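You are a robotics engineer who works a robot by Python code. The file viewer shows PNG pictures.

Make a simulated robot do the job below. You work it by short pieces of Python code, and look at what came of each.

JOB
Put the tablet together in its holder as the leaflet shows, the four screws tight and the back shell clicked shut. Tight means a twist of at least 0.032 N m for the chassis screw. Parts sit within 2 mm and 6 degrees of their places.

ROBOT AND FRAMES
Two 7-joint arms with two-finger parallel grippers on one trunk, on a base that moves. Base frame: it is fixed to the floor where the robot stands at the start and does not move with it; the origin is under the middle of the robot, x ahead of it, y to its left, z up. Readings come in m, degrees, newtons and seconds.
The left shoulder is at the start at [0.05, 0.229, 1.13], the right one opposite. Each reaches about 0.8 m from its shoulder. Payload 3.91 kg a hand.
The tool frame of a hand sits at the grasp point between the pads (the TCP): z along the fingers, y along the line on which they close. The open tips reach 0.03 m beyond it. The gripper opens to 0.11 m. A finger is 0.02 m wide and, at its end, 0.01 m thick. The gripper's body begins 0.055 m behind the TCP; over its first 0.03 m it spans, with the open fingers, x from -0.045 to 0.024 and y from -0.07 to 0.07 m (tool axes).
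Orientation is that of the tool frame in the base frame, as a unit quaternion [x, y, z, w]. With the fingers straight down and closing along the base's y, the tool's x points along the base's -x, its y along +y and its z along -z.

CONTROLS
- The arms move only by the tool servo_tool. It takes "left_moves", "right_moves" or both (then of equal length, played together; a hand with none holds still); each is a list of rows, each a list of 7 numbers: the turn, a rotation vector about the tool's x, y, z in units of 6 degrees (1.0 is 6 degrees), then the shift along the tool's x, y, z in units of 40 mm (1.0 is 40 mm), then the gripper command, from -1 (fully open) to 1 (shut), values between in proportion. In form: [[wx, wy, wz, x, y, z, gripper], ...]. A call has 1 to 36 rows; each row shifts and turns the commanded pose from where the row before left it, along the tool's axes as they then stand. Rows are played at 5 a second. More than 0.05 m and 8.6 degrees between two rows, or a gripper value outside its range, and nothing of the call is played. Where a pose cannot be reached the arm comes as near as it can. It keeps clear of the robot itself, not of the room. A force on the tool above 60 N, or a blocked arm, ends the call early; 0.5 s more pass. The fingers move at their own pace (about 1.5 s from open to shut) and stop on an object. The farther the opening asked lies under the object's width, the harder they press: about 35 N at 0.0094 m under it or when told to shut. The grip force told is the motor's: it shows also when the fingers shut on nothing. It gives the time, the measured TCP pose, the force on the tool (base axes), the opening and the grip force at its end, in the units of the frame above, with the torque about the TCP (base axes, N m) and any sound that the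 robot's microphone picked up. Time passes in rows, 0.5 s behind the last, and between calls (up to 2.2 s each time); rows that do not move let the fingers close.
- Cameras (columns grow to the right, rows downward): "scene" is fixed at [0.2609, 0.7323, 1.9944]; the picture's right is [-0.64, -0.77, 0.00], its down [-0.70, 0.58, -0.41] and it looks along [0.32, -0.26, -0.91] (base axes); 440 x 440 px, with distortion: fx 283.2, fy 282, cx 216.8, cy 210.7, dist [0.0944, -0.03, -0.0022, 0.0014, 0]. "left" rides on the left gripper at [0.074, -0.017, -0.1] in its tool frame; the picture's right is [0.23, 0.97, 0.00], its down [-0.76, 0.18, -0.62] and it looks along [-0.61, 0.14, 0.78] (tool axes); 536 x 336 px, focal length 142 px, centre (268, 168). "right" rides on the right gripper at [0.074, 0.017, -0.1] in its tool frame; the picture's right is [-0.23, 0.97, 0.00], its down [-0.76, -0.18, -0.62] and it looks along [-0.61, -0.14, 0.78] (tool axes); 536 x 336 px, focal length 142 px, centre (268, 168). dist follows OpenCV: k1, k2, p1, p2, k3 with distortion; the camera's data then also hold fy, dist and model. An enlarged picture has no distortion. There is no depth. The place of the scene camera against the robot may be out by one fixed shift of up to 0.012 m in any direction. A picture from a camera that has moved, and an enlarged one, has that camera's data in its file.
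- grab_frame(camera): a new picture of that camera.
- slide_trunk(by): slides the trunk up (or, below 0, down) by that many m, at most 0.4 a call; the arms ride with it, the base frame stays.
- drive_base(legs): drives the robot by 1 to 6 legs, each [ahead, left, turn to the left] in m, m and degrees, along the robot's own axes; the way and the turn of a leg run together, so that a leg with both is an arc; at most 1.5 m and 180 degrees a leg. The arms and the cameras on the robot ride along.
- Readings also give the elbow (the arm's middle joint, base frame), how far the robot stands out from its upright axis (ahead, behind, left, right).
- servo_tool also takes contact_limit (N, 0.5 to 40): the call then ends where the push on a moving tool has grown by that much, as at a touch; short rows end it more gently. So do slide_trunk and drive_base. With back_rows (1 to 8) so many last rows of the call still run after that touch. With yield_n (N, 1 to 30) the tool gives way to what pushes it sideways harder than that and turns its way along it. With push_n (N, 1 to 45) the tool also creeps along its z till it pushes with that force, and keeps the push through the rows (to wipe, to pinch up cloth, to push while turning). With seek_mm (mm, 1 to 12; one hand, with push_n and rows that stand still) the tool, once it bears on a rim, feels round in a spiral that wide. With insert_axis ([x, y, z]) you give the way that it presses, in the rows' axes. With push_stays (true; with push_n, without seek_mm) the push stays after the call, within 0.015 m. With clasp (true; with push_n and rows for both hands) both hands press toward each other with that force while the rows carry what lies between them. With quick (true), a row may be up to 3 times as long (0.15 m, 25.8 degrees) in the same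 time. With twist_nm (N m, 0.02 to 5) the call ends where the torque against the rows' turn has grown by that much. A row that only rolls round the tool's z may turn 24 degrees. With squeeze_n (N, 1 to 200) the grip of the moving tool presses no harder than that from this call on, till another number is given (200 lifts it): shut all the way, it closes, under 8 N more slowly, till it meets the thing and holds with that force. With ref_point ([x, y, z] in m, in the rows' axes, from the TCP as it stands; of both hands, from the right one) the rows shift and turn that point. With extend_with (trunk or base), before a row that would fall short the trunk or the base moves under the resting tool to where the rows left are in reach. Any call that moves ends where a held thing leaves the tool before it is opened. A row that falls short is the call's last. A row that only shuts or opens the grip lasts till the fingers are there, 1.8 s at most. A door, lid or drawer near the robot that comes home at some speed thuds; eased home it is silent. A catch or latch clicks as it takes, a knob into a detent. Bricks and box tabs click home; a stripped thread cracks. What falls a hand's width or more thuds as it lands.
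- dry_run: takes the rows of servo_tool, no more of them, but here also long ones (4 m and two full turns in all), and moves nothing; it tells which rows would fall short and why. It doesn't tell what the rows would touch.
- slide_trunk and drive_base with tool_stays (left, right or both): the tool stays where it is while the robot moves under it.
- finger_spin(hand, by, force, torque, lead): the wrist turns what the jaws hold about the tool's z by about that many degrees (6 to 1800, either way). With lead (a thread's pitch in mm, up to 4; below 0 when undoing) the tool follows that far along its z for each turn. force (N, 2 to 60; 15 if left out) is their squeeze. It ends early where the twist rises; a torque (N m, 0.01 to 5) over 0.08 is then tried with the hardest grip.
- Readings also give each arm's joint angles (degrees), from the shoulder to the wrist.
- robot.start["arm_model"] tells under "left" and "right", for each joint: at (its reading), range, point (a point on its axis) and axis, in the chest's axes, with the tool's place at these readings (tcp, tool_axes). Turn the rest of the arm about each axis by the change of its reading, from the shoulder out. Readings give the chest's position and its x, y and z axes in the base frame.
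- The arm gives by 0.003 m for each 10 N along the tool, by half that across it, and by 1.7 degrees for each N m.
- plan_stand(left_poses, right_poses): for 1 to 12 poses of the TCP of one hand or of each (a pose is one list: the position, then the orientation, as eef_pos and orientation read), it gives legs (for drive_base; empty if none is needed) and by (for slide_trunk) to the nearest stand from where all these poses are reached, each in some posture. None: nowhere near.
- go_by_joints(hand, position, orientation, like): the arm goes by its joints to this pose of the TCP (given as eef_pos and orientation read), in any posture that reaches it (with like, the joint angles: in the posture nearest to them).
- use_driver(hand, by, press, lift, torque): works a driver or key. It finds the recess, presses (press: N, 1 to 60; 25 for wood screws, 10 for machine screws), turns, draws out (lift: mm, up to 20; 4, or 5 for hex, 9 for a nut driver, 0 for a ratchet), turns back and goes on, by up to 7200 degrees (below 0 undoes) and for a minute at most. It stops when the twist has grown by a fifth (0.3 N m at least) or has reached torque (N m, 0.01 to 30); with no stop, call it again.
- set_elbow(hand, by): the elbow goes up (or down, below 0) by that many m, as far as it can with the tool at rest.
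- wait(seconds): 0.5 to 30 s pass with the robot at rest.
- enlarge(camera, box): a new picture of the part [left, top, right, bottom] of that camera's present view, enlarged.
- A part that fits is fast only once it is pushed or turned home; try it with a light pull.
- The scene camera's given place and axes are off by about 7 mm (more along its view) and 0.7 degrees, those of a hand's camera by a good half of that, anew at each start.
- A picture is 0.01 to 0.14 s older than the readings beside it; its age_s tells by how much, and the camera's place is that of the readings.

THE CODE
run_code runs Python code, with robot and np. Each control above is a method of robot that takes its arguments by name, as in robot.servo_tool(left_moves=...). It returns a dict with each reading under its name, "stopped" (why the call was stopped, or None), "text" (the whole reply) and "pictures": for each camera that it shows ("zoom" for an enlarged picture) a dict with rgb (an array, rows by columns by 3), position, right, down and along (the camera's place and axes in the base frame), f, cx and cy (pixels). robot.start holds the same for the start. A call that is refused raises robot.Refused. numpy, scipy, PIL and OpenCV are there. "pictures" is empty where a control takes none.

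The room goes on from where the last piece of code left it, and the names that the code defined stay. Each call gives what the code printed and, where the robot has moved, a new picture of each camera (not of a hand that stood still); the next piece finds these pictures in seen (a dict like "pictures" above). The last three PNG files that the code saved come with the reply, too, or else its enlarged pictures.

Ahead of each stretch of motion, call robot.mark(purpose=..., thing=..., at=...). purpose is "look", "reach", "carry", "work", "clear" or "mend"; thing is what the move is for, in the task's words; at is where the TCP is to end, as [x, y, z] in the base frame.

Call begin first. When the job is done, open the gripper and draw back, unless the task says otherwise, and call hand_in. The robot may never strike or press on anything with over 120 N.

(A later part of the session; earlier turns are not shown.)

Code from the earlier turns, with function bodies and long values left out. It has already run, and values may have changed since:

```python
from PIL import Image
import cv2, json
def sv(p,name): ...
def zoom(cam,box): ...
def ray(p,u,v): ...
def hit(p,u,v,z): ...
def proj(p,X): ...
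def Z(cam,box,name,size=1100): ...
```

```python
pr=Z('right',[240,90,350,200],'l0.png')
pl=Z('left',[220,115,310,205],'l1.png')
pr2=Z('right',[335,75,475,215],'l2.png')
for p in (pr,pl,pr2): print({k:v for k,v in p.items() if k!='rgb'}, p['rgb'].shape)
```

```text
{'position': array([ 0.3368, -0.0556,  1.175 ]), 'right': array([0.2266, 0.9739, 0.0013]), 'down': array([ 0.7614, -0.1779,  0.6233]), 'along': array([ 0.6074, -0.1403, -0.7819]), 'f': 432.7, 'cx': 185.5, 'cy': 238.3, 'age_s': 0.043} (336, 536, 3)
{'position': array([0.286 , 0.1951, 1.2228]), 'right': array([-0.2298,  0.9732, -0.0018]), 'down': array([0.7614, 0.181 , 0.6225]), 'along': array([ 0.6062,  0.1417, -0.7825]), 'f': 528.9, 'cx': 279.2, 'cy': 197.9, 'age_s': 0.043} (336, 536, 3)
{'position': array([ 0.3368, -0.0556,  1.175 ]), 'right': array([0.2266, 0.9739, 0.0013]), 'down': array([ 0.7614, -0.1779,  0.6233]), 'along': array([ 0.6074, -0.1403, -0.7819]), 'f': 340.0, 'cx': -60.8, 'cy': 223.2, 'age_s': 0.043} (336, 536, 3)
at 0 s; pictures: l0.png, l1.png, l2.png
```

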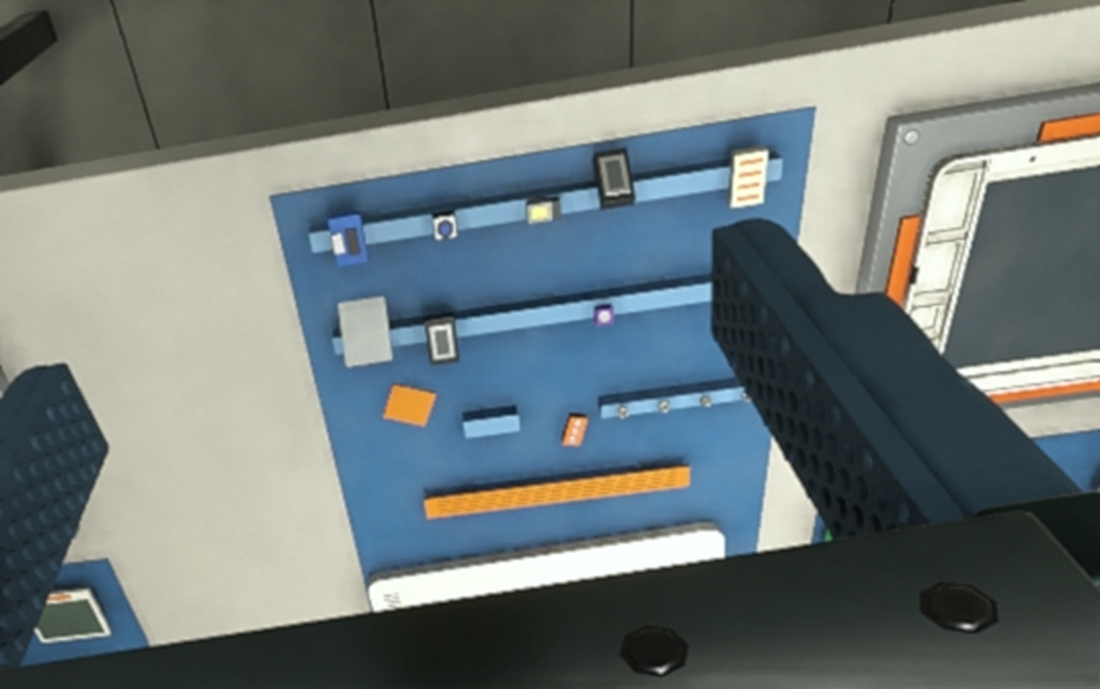

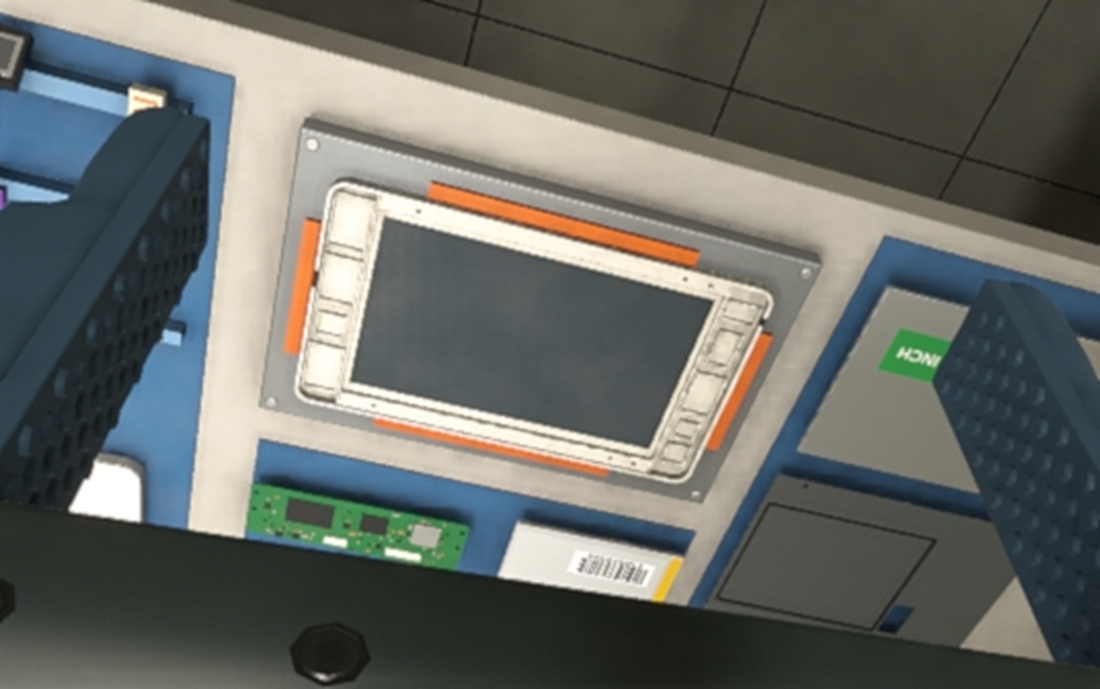

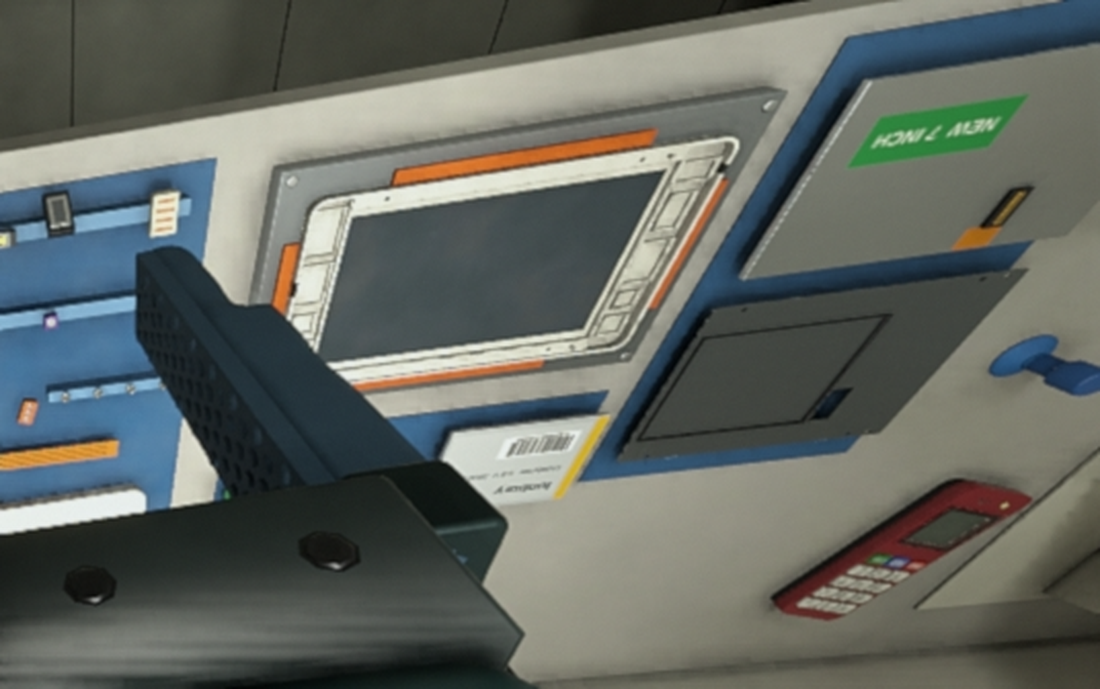

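```python
from scipy.spatial.transform import Rotation as Rot
from scipy.optimize import least_squares
def tri(obs):
    A=np.zeros((3,3));b=np.zeros(3);R=[]
    for p,u,v in obs:
        d=ray(p,u,v);M=np.eye(3)-np.outer(d,d);A+=M;b+=M@p['position'];R.append((M,p['position']))
    X=np.linalg.solve(A,b); return X,[round(np.linalg.norm(M@(X-o))*1000,1) for M,o in R]
ps=zoom('scene',[218,170,290,242])
s=440/1100;h=536/1100
def o(p,u,v):
    k=p['rgb'].shape[1]/1100; return (p,(u+.5)*k-.5,(v+.5)*k-.5)
for nm,a,b,c in [('NR',(1001,516),(312,145),(291,181)),('NL',(439,926),(806,272),(768,105)),('FL',(143,574),(696,493),(626,356)),('FR',(697,192),(271,401),None)]:
    print(nm,'s+l',tri([o(ps,*a),o(pl,*b)]))
    if c: print('  l+r',tri([o(pl,*b),o(pr2,*c)]),' s+r',tri([o(ps,*a),o(pr2,*c)]))
```

```text
NR s+l (array([0.50157674, 0.1318652 , 0.81039615]), [np.float64(4.5), np.float64(4.5)])
  l+r (array([0.50116942, 0.13264989, 0.79709939]), [np.float64(2.8), np.float64(2.8)])  s+r (array([0.50066049, 0.12747926, 0.80497492]), [np.float64(5.6), np.float64(5.6)])
NL s+l (array([0.51211646, 0.35125917, 0.81001353]), [np.float64(4.0), np.float64(4.0)])
  l+r (array([0.51403728, 0.35709732, 0.79700138]), [np.float64(0.8), np.float64(0.8)])  s+r (array([0.51335612, 0.3484871 , 0.8047988 ]), [np.float64(3.6), np.float64(3.6)])
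FL s+l (array([0.65448115, 0.34412514, 0.80685266]), [np.float64(4.5), np.float64(4.5)])
  l+r (array([0.65807811, 0.34960956, 0.79649975]), [np.float64(0.4), np.float64(0.4)])  s+r (array([0.65563809, 0.34167507, 0.8040071 ]), [np.float64(3.7), np.float64(3.7)])
FR s+l (array([0.64609966, 0.12179901, 0.80327823]), [np.float64(4.5), np.float64(4.5)])
at 0 s; pictures: 019_zoom.png
```

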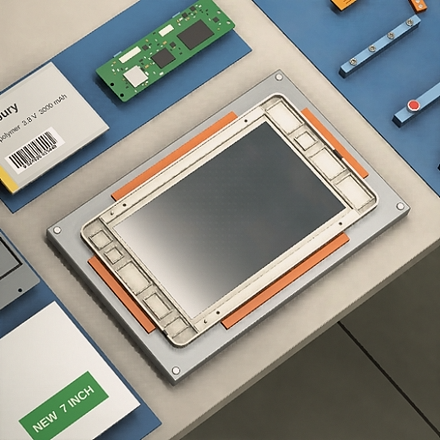

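```python
import pickle, os
tiles=[]
for u in range(150,340,45):
    for v in range(100,280,45):
        p=zoom('scene',[u,v,u+72,v+72]); tiles.append(p)
pickle.dump(tiles,open('tiles0.pkl','wb'))
def ortho(tiles,x0,x1,y0,y1,z,res=0.0005):
    # image: up = +x, left = +y
    xs=np.arange(x1,x0,-res); ys=np.arange(y1,y0,-res)
    X,Y=np.meshgrid(xs,ys,indexing='ij'); P=np.stack([X,Y,np.full_like(X,z)],-1)
    acc=np.zeros(X.shape+(3,)); W=np.zeros(X.shape)
    for p in tiles:
        uv=proj(p,P).astype(np.float32); H,Wd=p['rgb'].shape[:2]
        w=np.clip(np.minimum(np.minimum(uv[...,0],Wd-1-uv[...,0]),np.minimum(uv[...,1],H-1-uv[...,1])),0,60)*p['f']**2
        w=w*(((P-p['position'])@p['along'])>0)
        if w.max()==0: continue
        im=cv2.remap(p['rgb'],uv[...,0],uv[...,1],cv2.INTER_CUBIC)
        acc+=im*w[...,None];W+=w
    return (acc/np.maximum(W,1e-9)[...,None]).astype(np.uint8)
def grid(im,x0,x1,y0,y1,res,step=0.02,tick=True):
    im=im.copy()
    for x in np.arange(np.ceil(x0/step)*step,x1,step):
        r=int(round((x1-x)/res)); cv2.line(im,(0,r),(12 if tick else im.shape[1],r),(255,0,0),1); cv2.putText(im,f'{x*1000:.0f}',(14,r+4),0,0.38,(255,255,0),1)
    for y in np.arange(np.ceil(y0/step)*step,y1,step):
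        c=int(round((y1-y)/res)); cv2.line(im,(c,0),(c,12 if tick else im.shape[0]),(255,0,0),1); cv2.putText(im,f'{y*1000:.0f}',(c-12,24),0,0.38,(255,255,0),1)
    return im
im=ortho(tiles,0.44,0.95,-0.2,0.75,0.80,0.0006)
Image.fromarray(grid(im,0.44,0.95,-0.2,0.75,0.0006,0.05)).save('l0.png')
```

```text
at 0 s; pictures: l0.png
```

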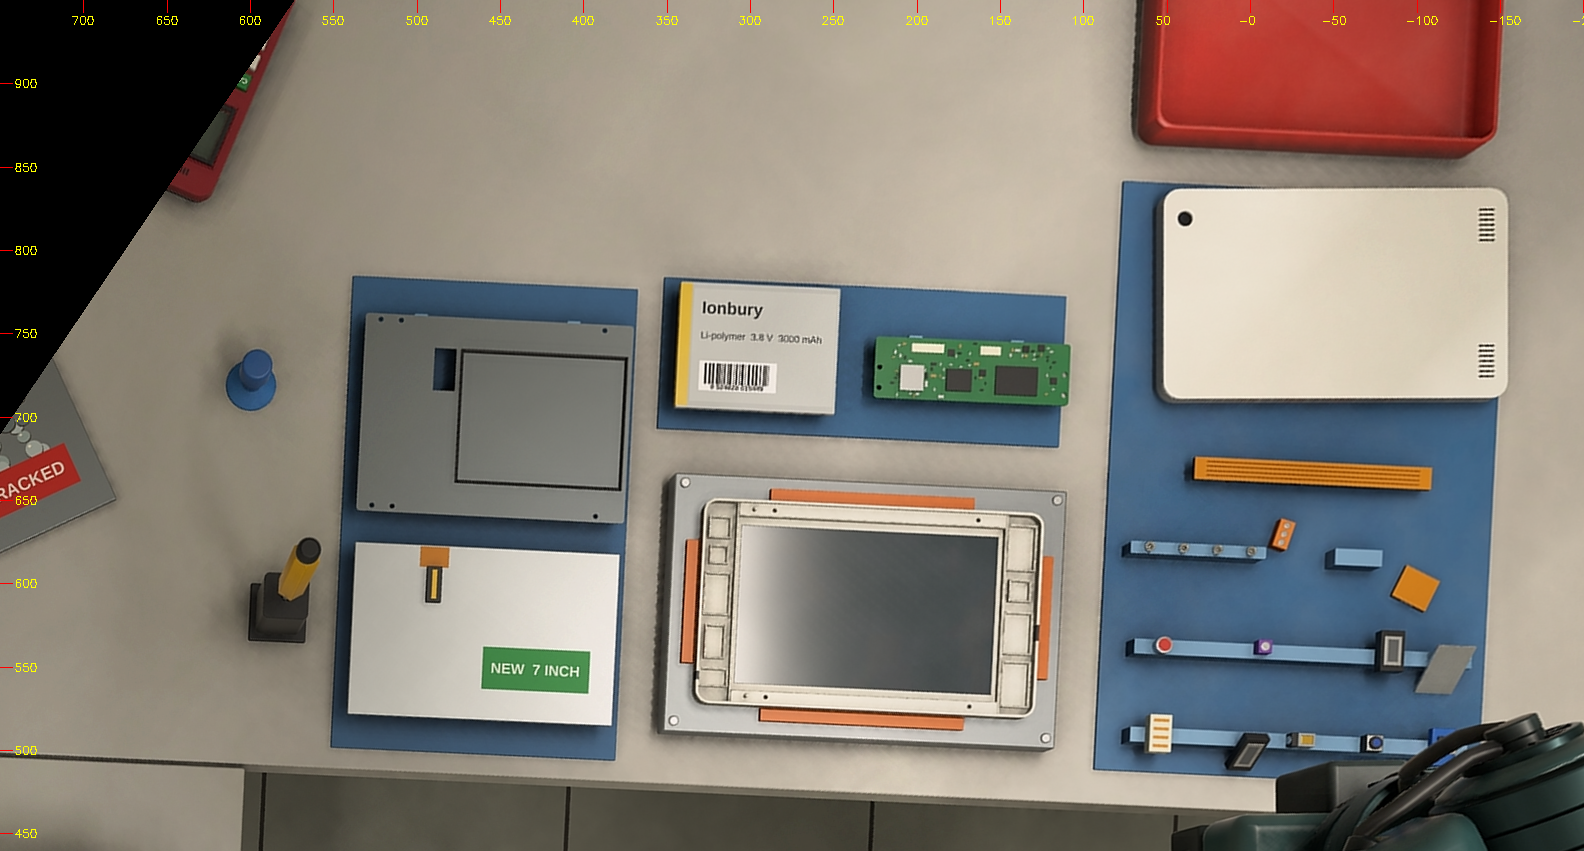

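```python
def avgzoom(cam,box,n=6):
    ps=[zoom(cam,box) for i in range(n)]
    p=dict(ps[0]); p['rgb']=np.mean([q['rgb'].astype(float) for q in ps],0).round().astype(np.uint8); return p
def show(p,name,size=1100):
    im=Image.fromarray(p['rgb']); s=size/max(im.size)
    im.resize((int(round(im.size[0]*s)),int(round(im.size[1]*s))),Image.BICUBIC).save(name)
pa=avgzoom('right',[240,105,329,161]); show(pa,'l0.png',1500); print(pa['f'])
pb=avgzoom('left',[135,100,224,156]); show(pb,'l1.png',1500); print(pb['f'])
im=ortho(tiles,0.47,0.70,-0.16,0.10,0.80,0.0002)
Image.fromarray(grid(im,0.47,0.70,-0.16,0.10,0.0002,0.01)).save('l2.png')
```

```text
850.0
850.0
at 0 s; pictures: l0.png, l1.png, l2.png
```

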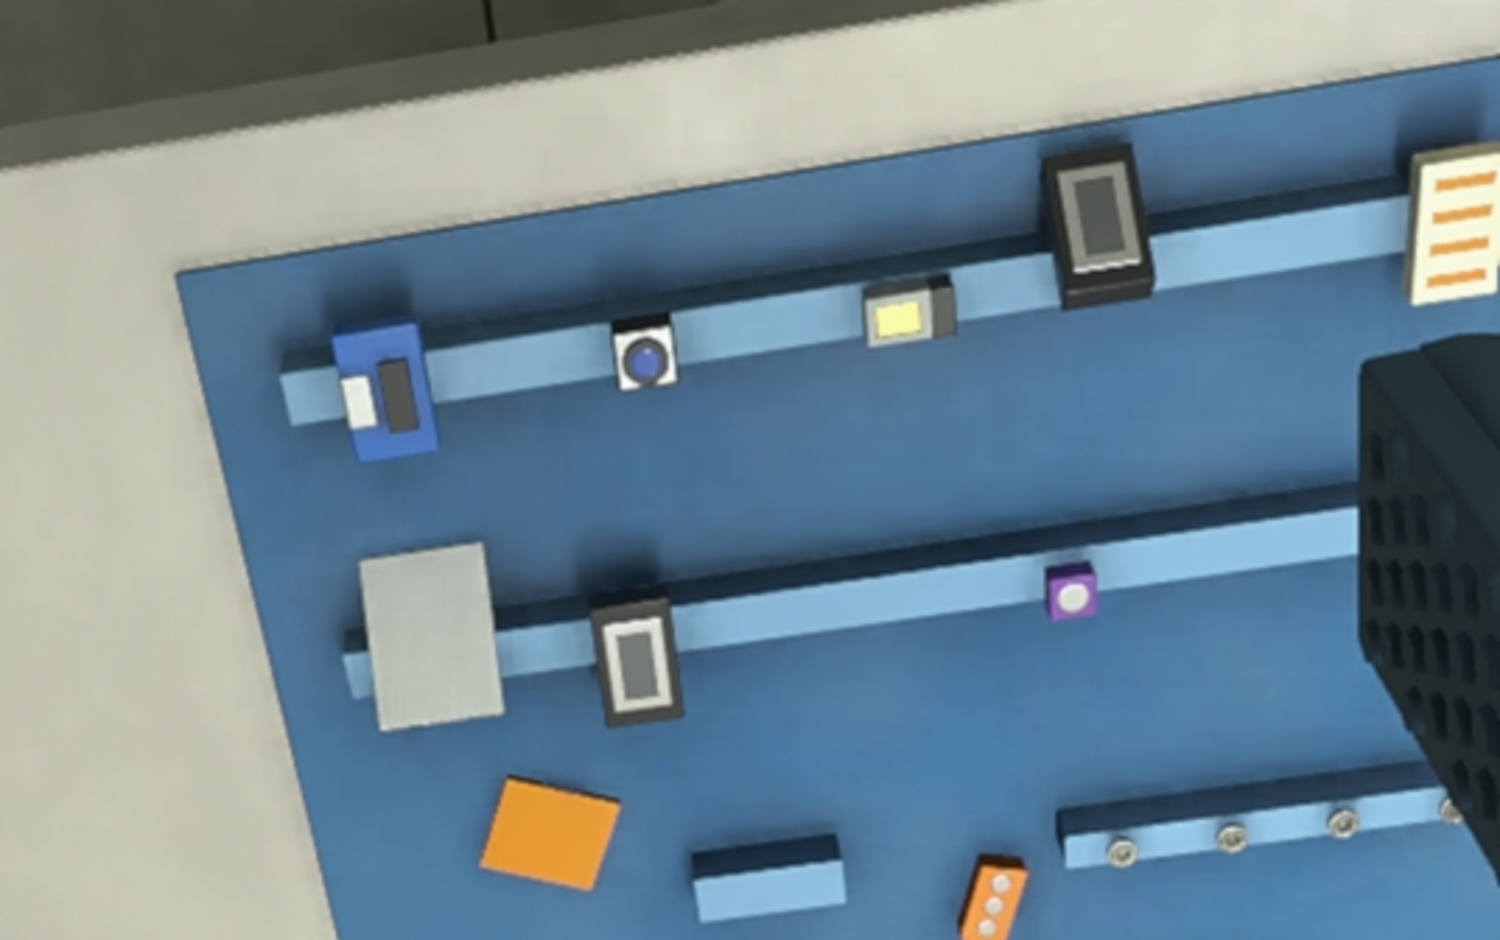

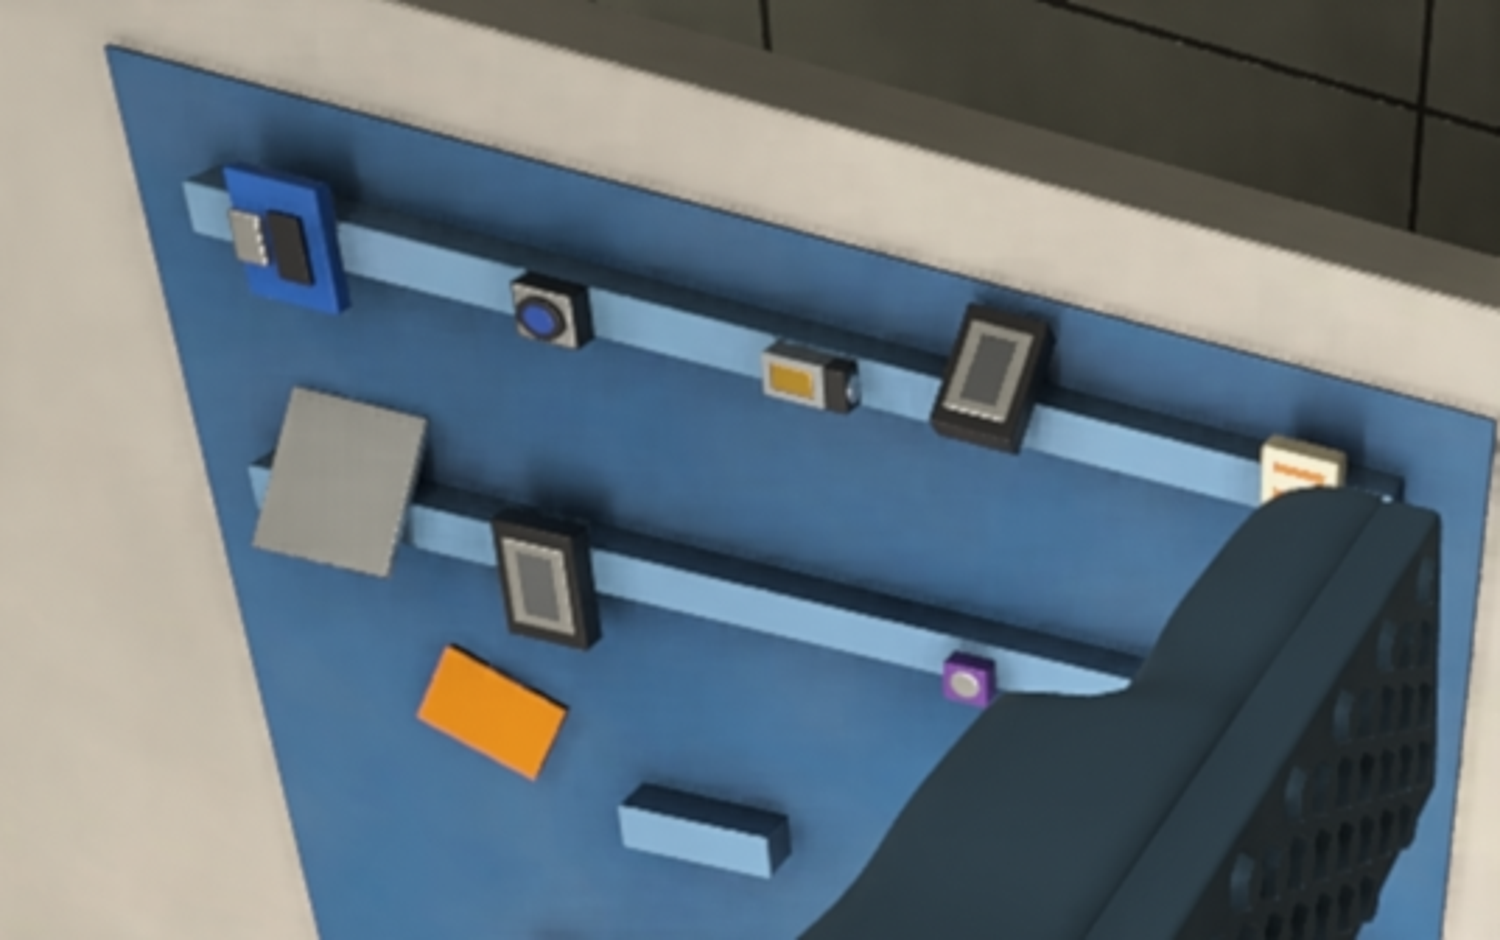

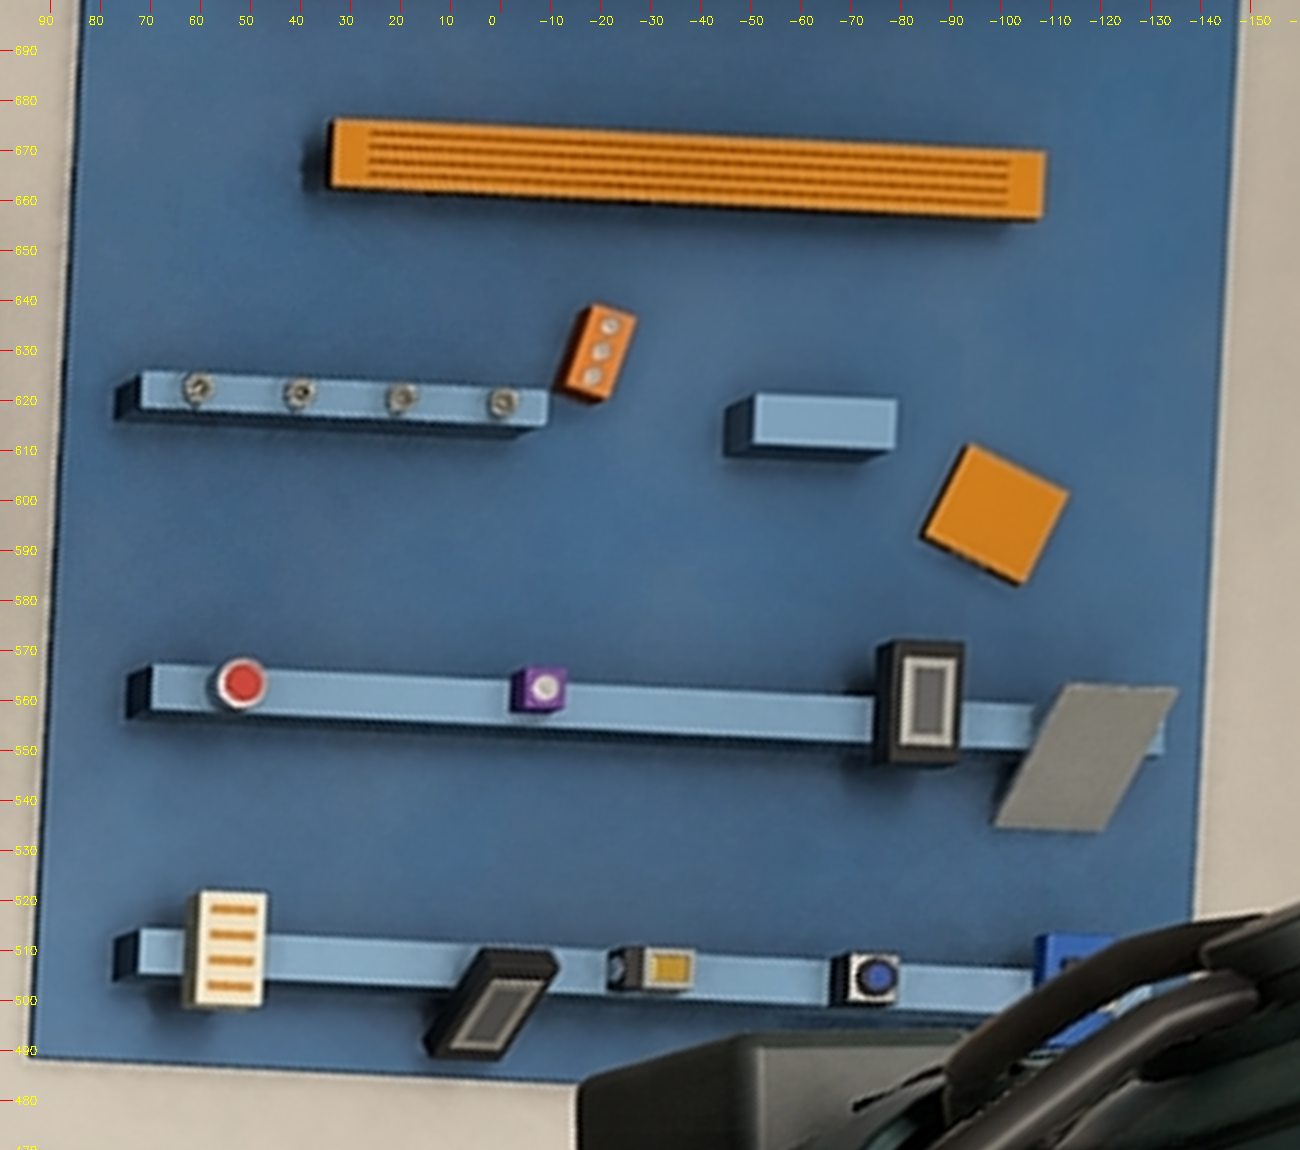

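```python
t2=[avgzoom('scene',[218,170,290,242],8)]
im=ortho(t2,0.505,0.665,0.11,0.345,0.802,0.00015)
Image.fromarray(grid(im,0.505,0.665,0.11,0.345,0.00015,0.01)).save('l0.png')
pa=avgzoom('left',[222,126,311,182]); show(pa,'l1.png',1600)
pb=avgzoom('right',[400,95,489,151]); show(pb,'l2.png',1600)
```

```text
at 0 s; pictures: l0.png, l1.png, l2.png
```

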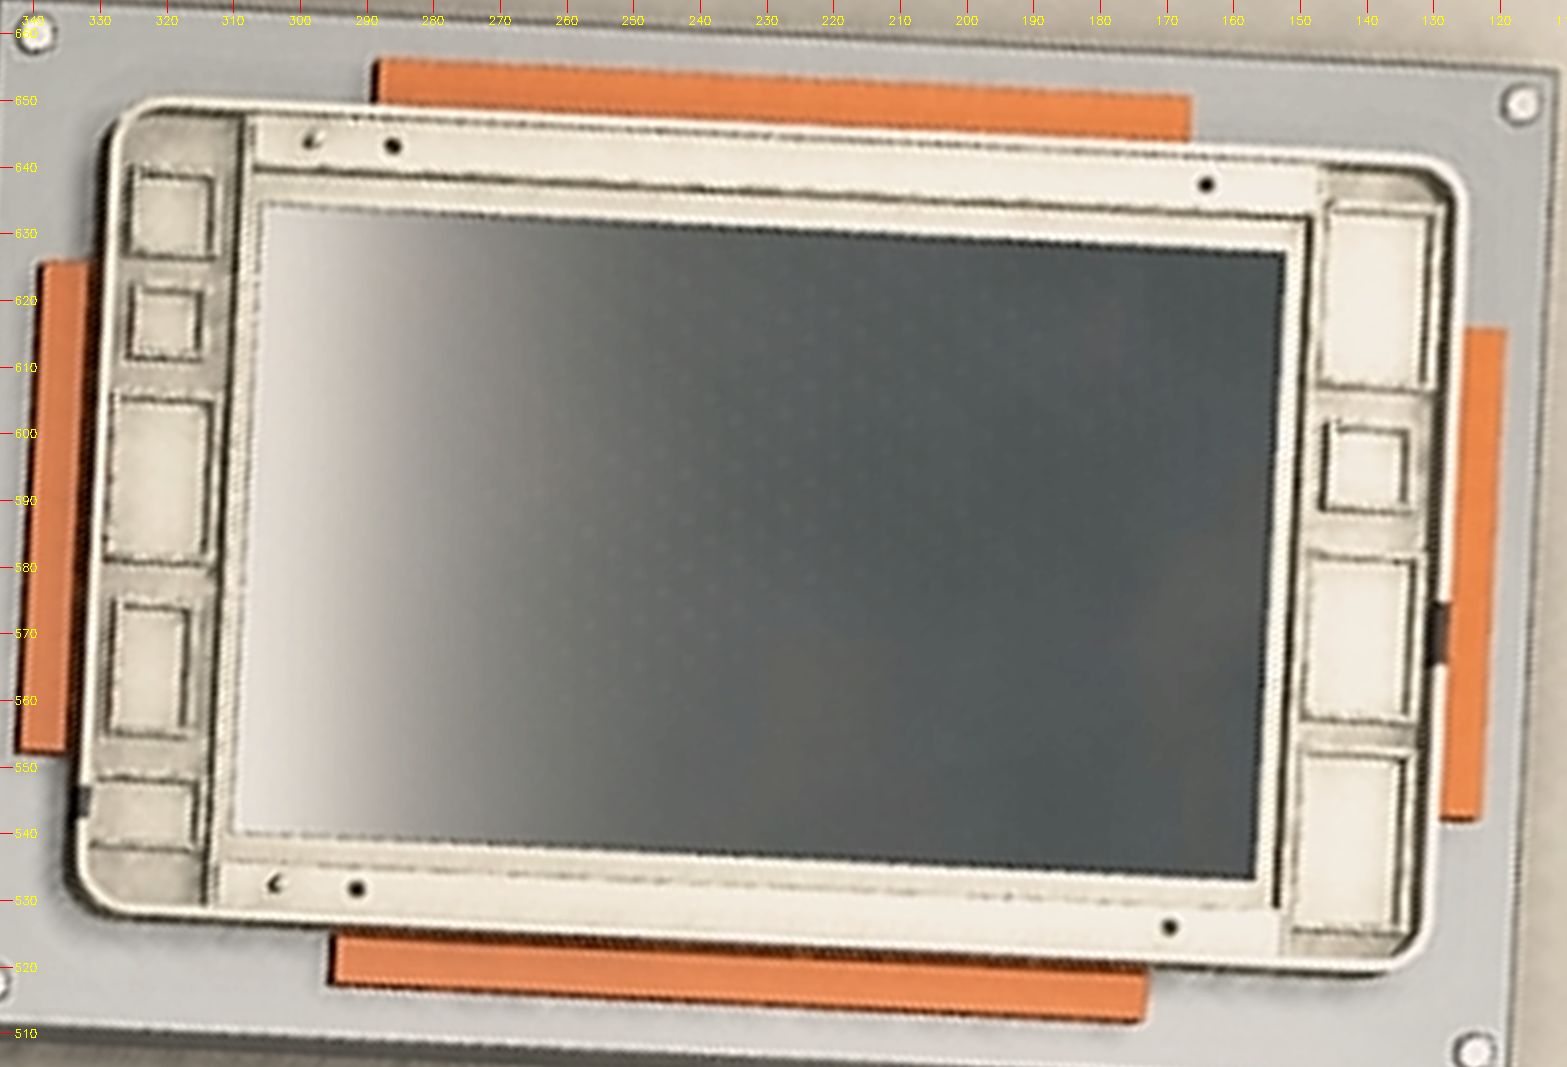

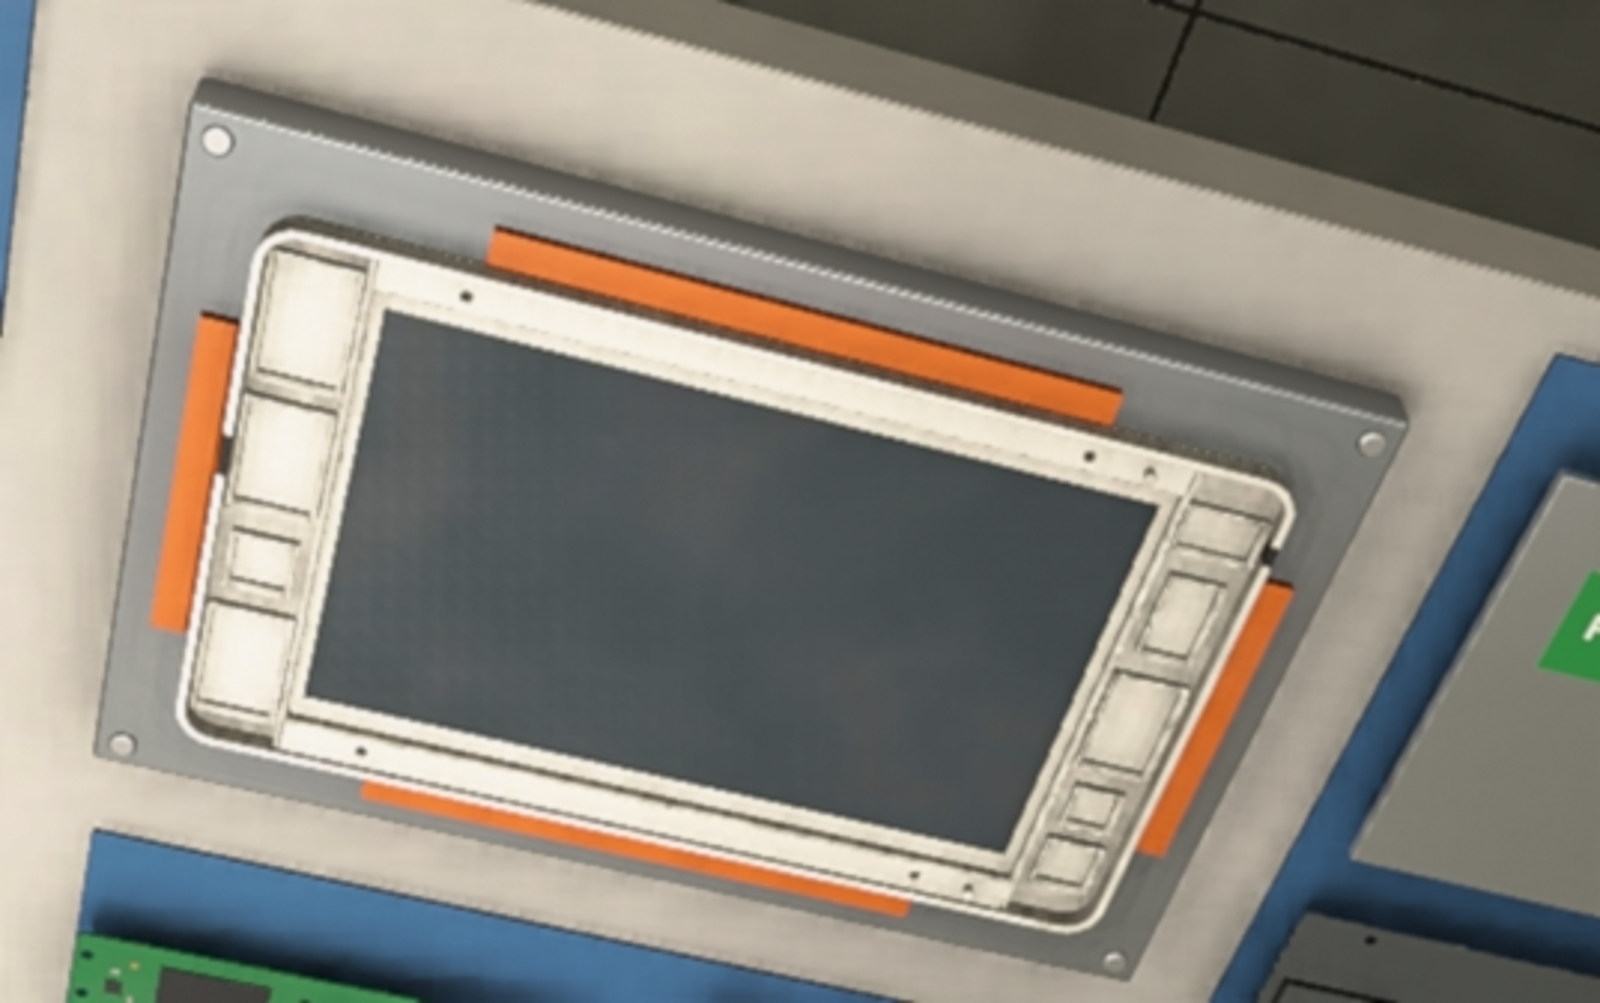

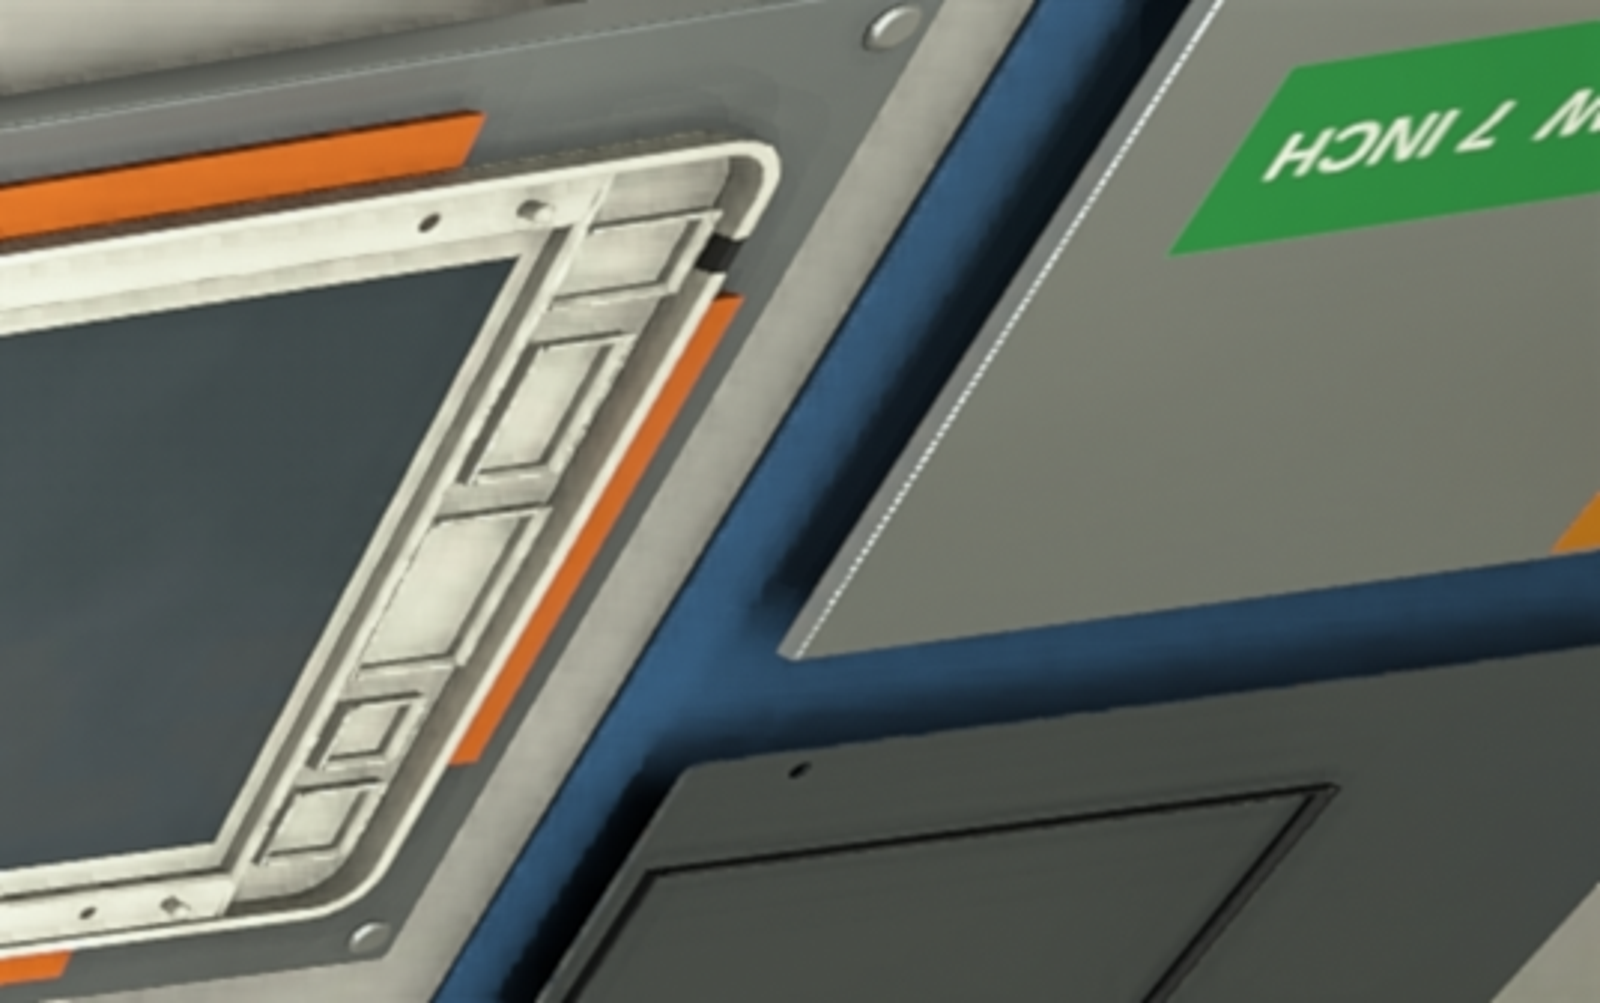

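```python
lt=[]
for b in ([0,215,72,287],[40,195,112,267],[75,175,147,247],[25,235,97,307],[60,215,132,287],[30,205,102,277]):
    lt.append(avgzoom('scene',b,8))
# frame corners of the leaflet
def dirv(p,u,v):
    k=p['rgb'].shape[1]/1100; return ray(p,(u+.5)*k-.5,(v+.5)*k-.5)
c_tr=dirv(lt[2],500,203); c_br=dirv(lt[2],986,908); c_bl=dirv(lt[3],387,876); c_m=dirv(lt[0],330,333)  # top of line between col 1 and 2
c_bm=dirv(lt[3],673,690)
base=dict(lt[0]);
def nrm(d): return np.array([d@base['right']/(d@base['along']),d@base['down']/(d@base['along'])])
src=np.float32([[1,0],[5,0],[5,3],[0,3]]); 
src=np.float32([[1,0],[5,0],[5,3],[1,3]]); dst=np.float32([nrm(c_m),nrm(c_tr),nrm(c_br),nrm(c_bm)])
Hl=cv2.getPerspectiveTransform(src,dst)
def leaf(a0,a1,b0,b1,W=1500,asp=0.92):
    Hh=int(W*(b1-b0)/(a1-a0)*asp)
    A,B=np.meshgrid(np.linspace(a0,a1,W),np.linspace(b0,b1,Hh))
    q=np.stack([A,B,np.ones_like(A)],-1)@Hl.T; q=q[...,:2]/q[...,2:]
    P=base['position']+base['along']+q[...,:1]*base['right']+q[...,1:]*base['down']
    acc=np.zeros(A.shape+(3,));Wt=np.zeros(A.shape)
    for p in lt:
        uv=proj(p,P).astype(np.float32)
        w=np.clip(np.minimum(np.minimum(uv[...,0],439-uv[...,0]),np.minimum(uv[...,1],439-uv[...,1])),0,30)
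        acc+=cv2.remap(p['rgb'],uv[...,0],uv[...,1],cv2.INTER_CUBIC)*w[...,None];Wt+=w
    return np.clip(acc/np.maximum(Wt,1e-9)[...,None]*1.6,0,255).astype(np.uint8)
Image.fromarray(leaf(1,5,0,1,1900)).save('l0.png')
Image.fromarray(leaf(0,3,1,3,1700)).save('l1.png')
Image.fromarray(leaf(3,5,1,3,1300)).save('l2.png')
```

```text
at 0 s; pictures: l0.png, l1.png, l2.png
```

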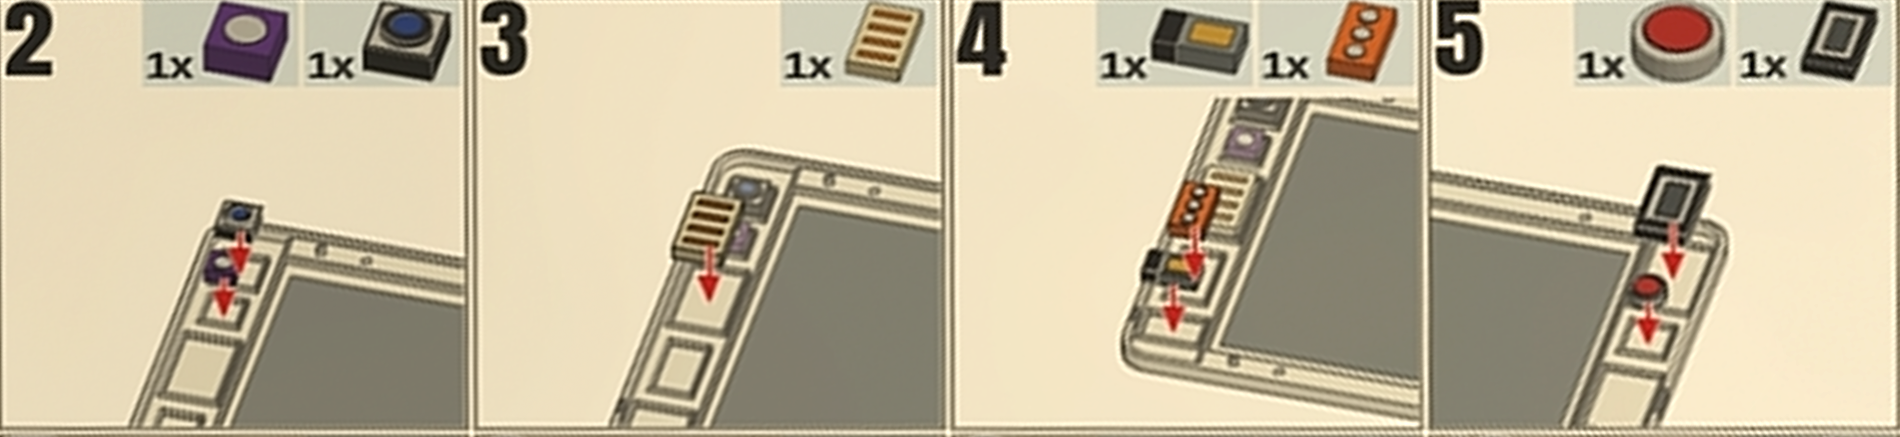

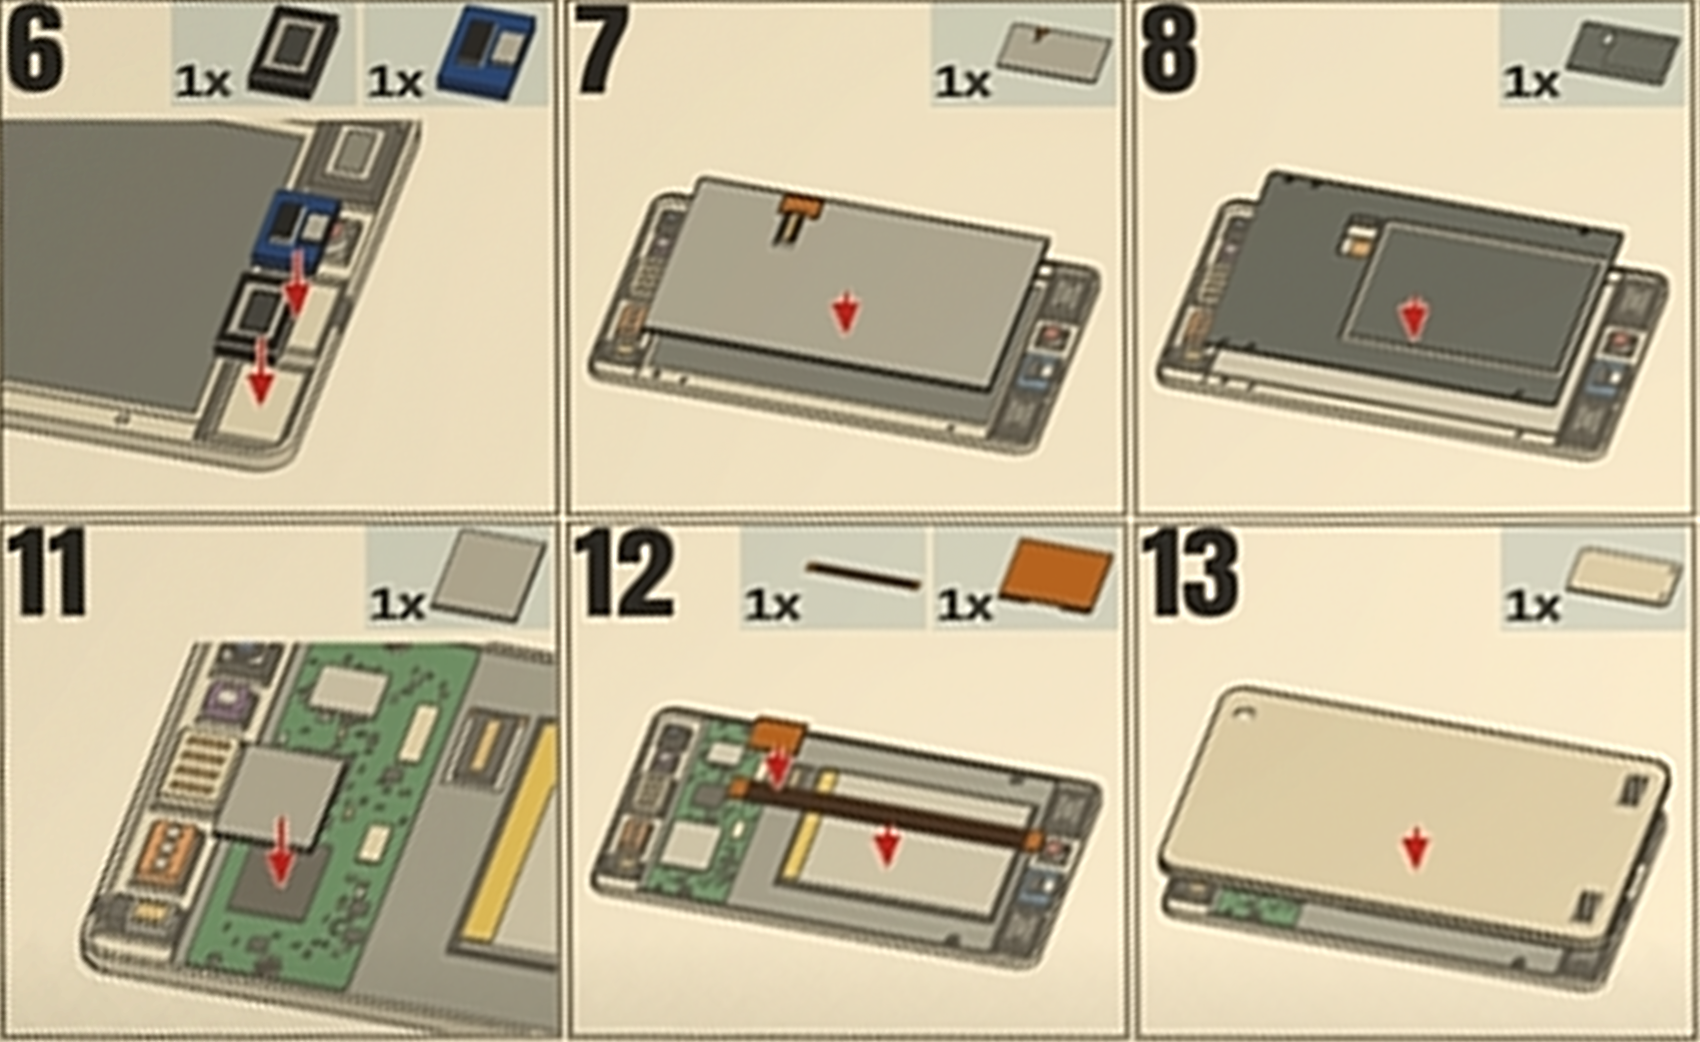

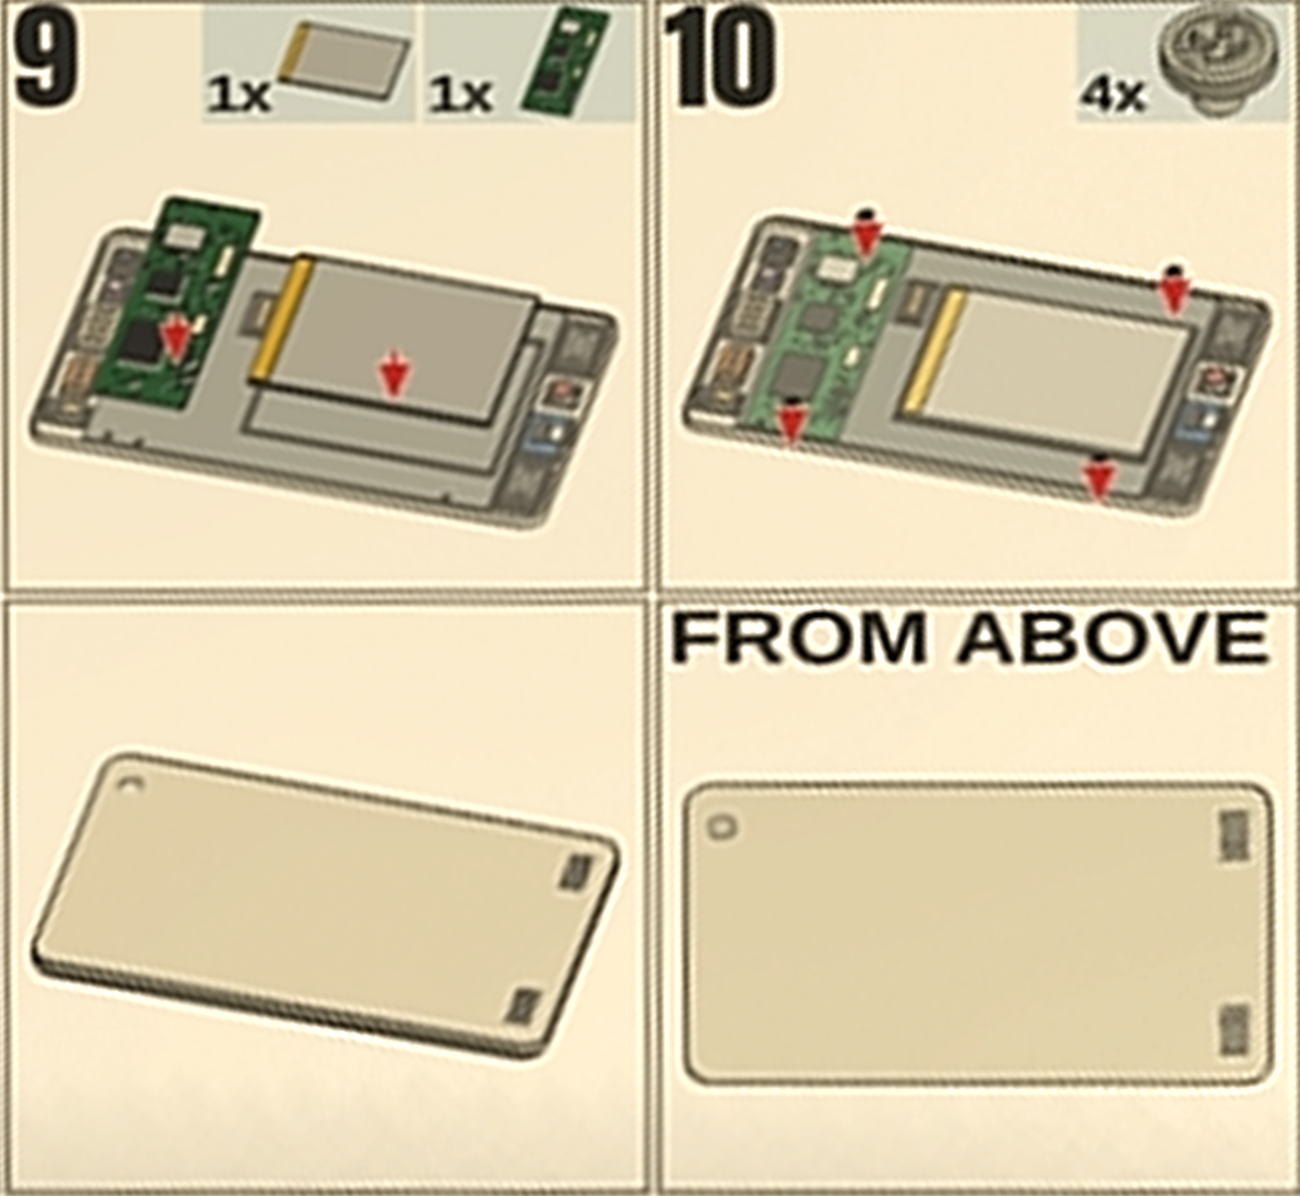

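```python
pf1=avgzoom('right',[300,115,389,171]); show(pf1,'l0.png',1200)
pf2=avgzoom('right',[165,135,254,191]); show(pf2,'l1.png',1200)
def Rq(q): return Rot.from_quat(q).as_matrix()
def Rdown(yaw): # fingers down, yaw about base z (deg)
    return Rot.from_euler('z',yaw,degrees=True).as_matrix()@np.diag([-1.,1,-1])
def quat(R): return Rot.from_matrix(R).as_quat().tolist()
Rs=[[0.505,-0.12,0.83]+quat(Rdown(0)),[0.635,0.32,0.83]+quat(Rdown(0)),[0.665,-0.04,0.83]+quat(Rdown(0)),[0.54,0.325,0.83]+quat(Rdown(0)),[0.6,-0.1,0.83]+quat(Rdown(-25))]
Ls=[[0.72,0.6,0.83]+quat(Rdown(0)),[0.585,0.235,0.84]+quat(Rdown(0)),[0.73,0.17,0.84]+quat(Rdown(0))]
print(robot.plan_stand(right_poses=Rs)['text'])
print(robot.plan_stand(right_poses=Rs,left_poses=Ls)['text'])
print(robot.plan_stand(right_poses=Rs,left_poses=Ls+[[0.775,-0.05,0.85]+quat(Rdown(0))])['text'])
```

```text
legs: [[0.225, 0.225, 0.0]]
by: 0.0
legs: [[0.3, 0.225, 0.0], [0.0, 0.0, -15.0]]
by: -0.1
legs: None
by: None
at 0 s; pictures: scene, l0.png, l1.png
```

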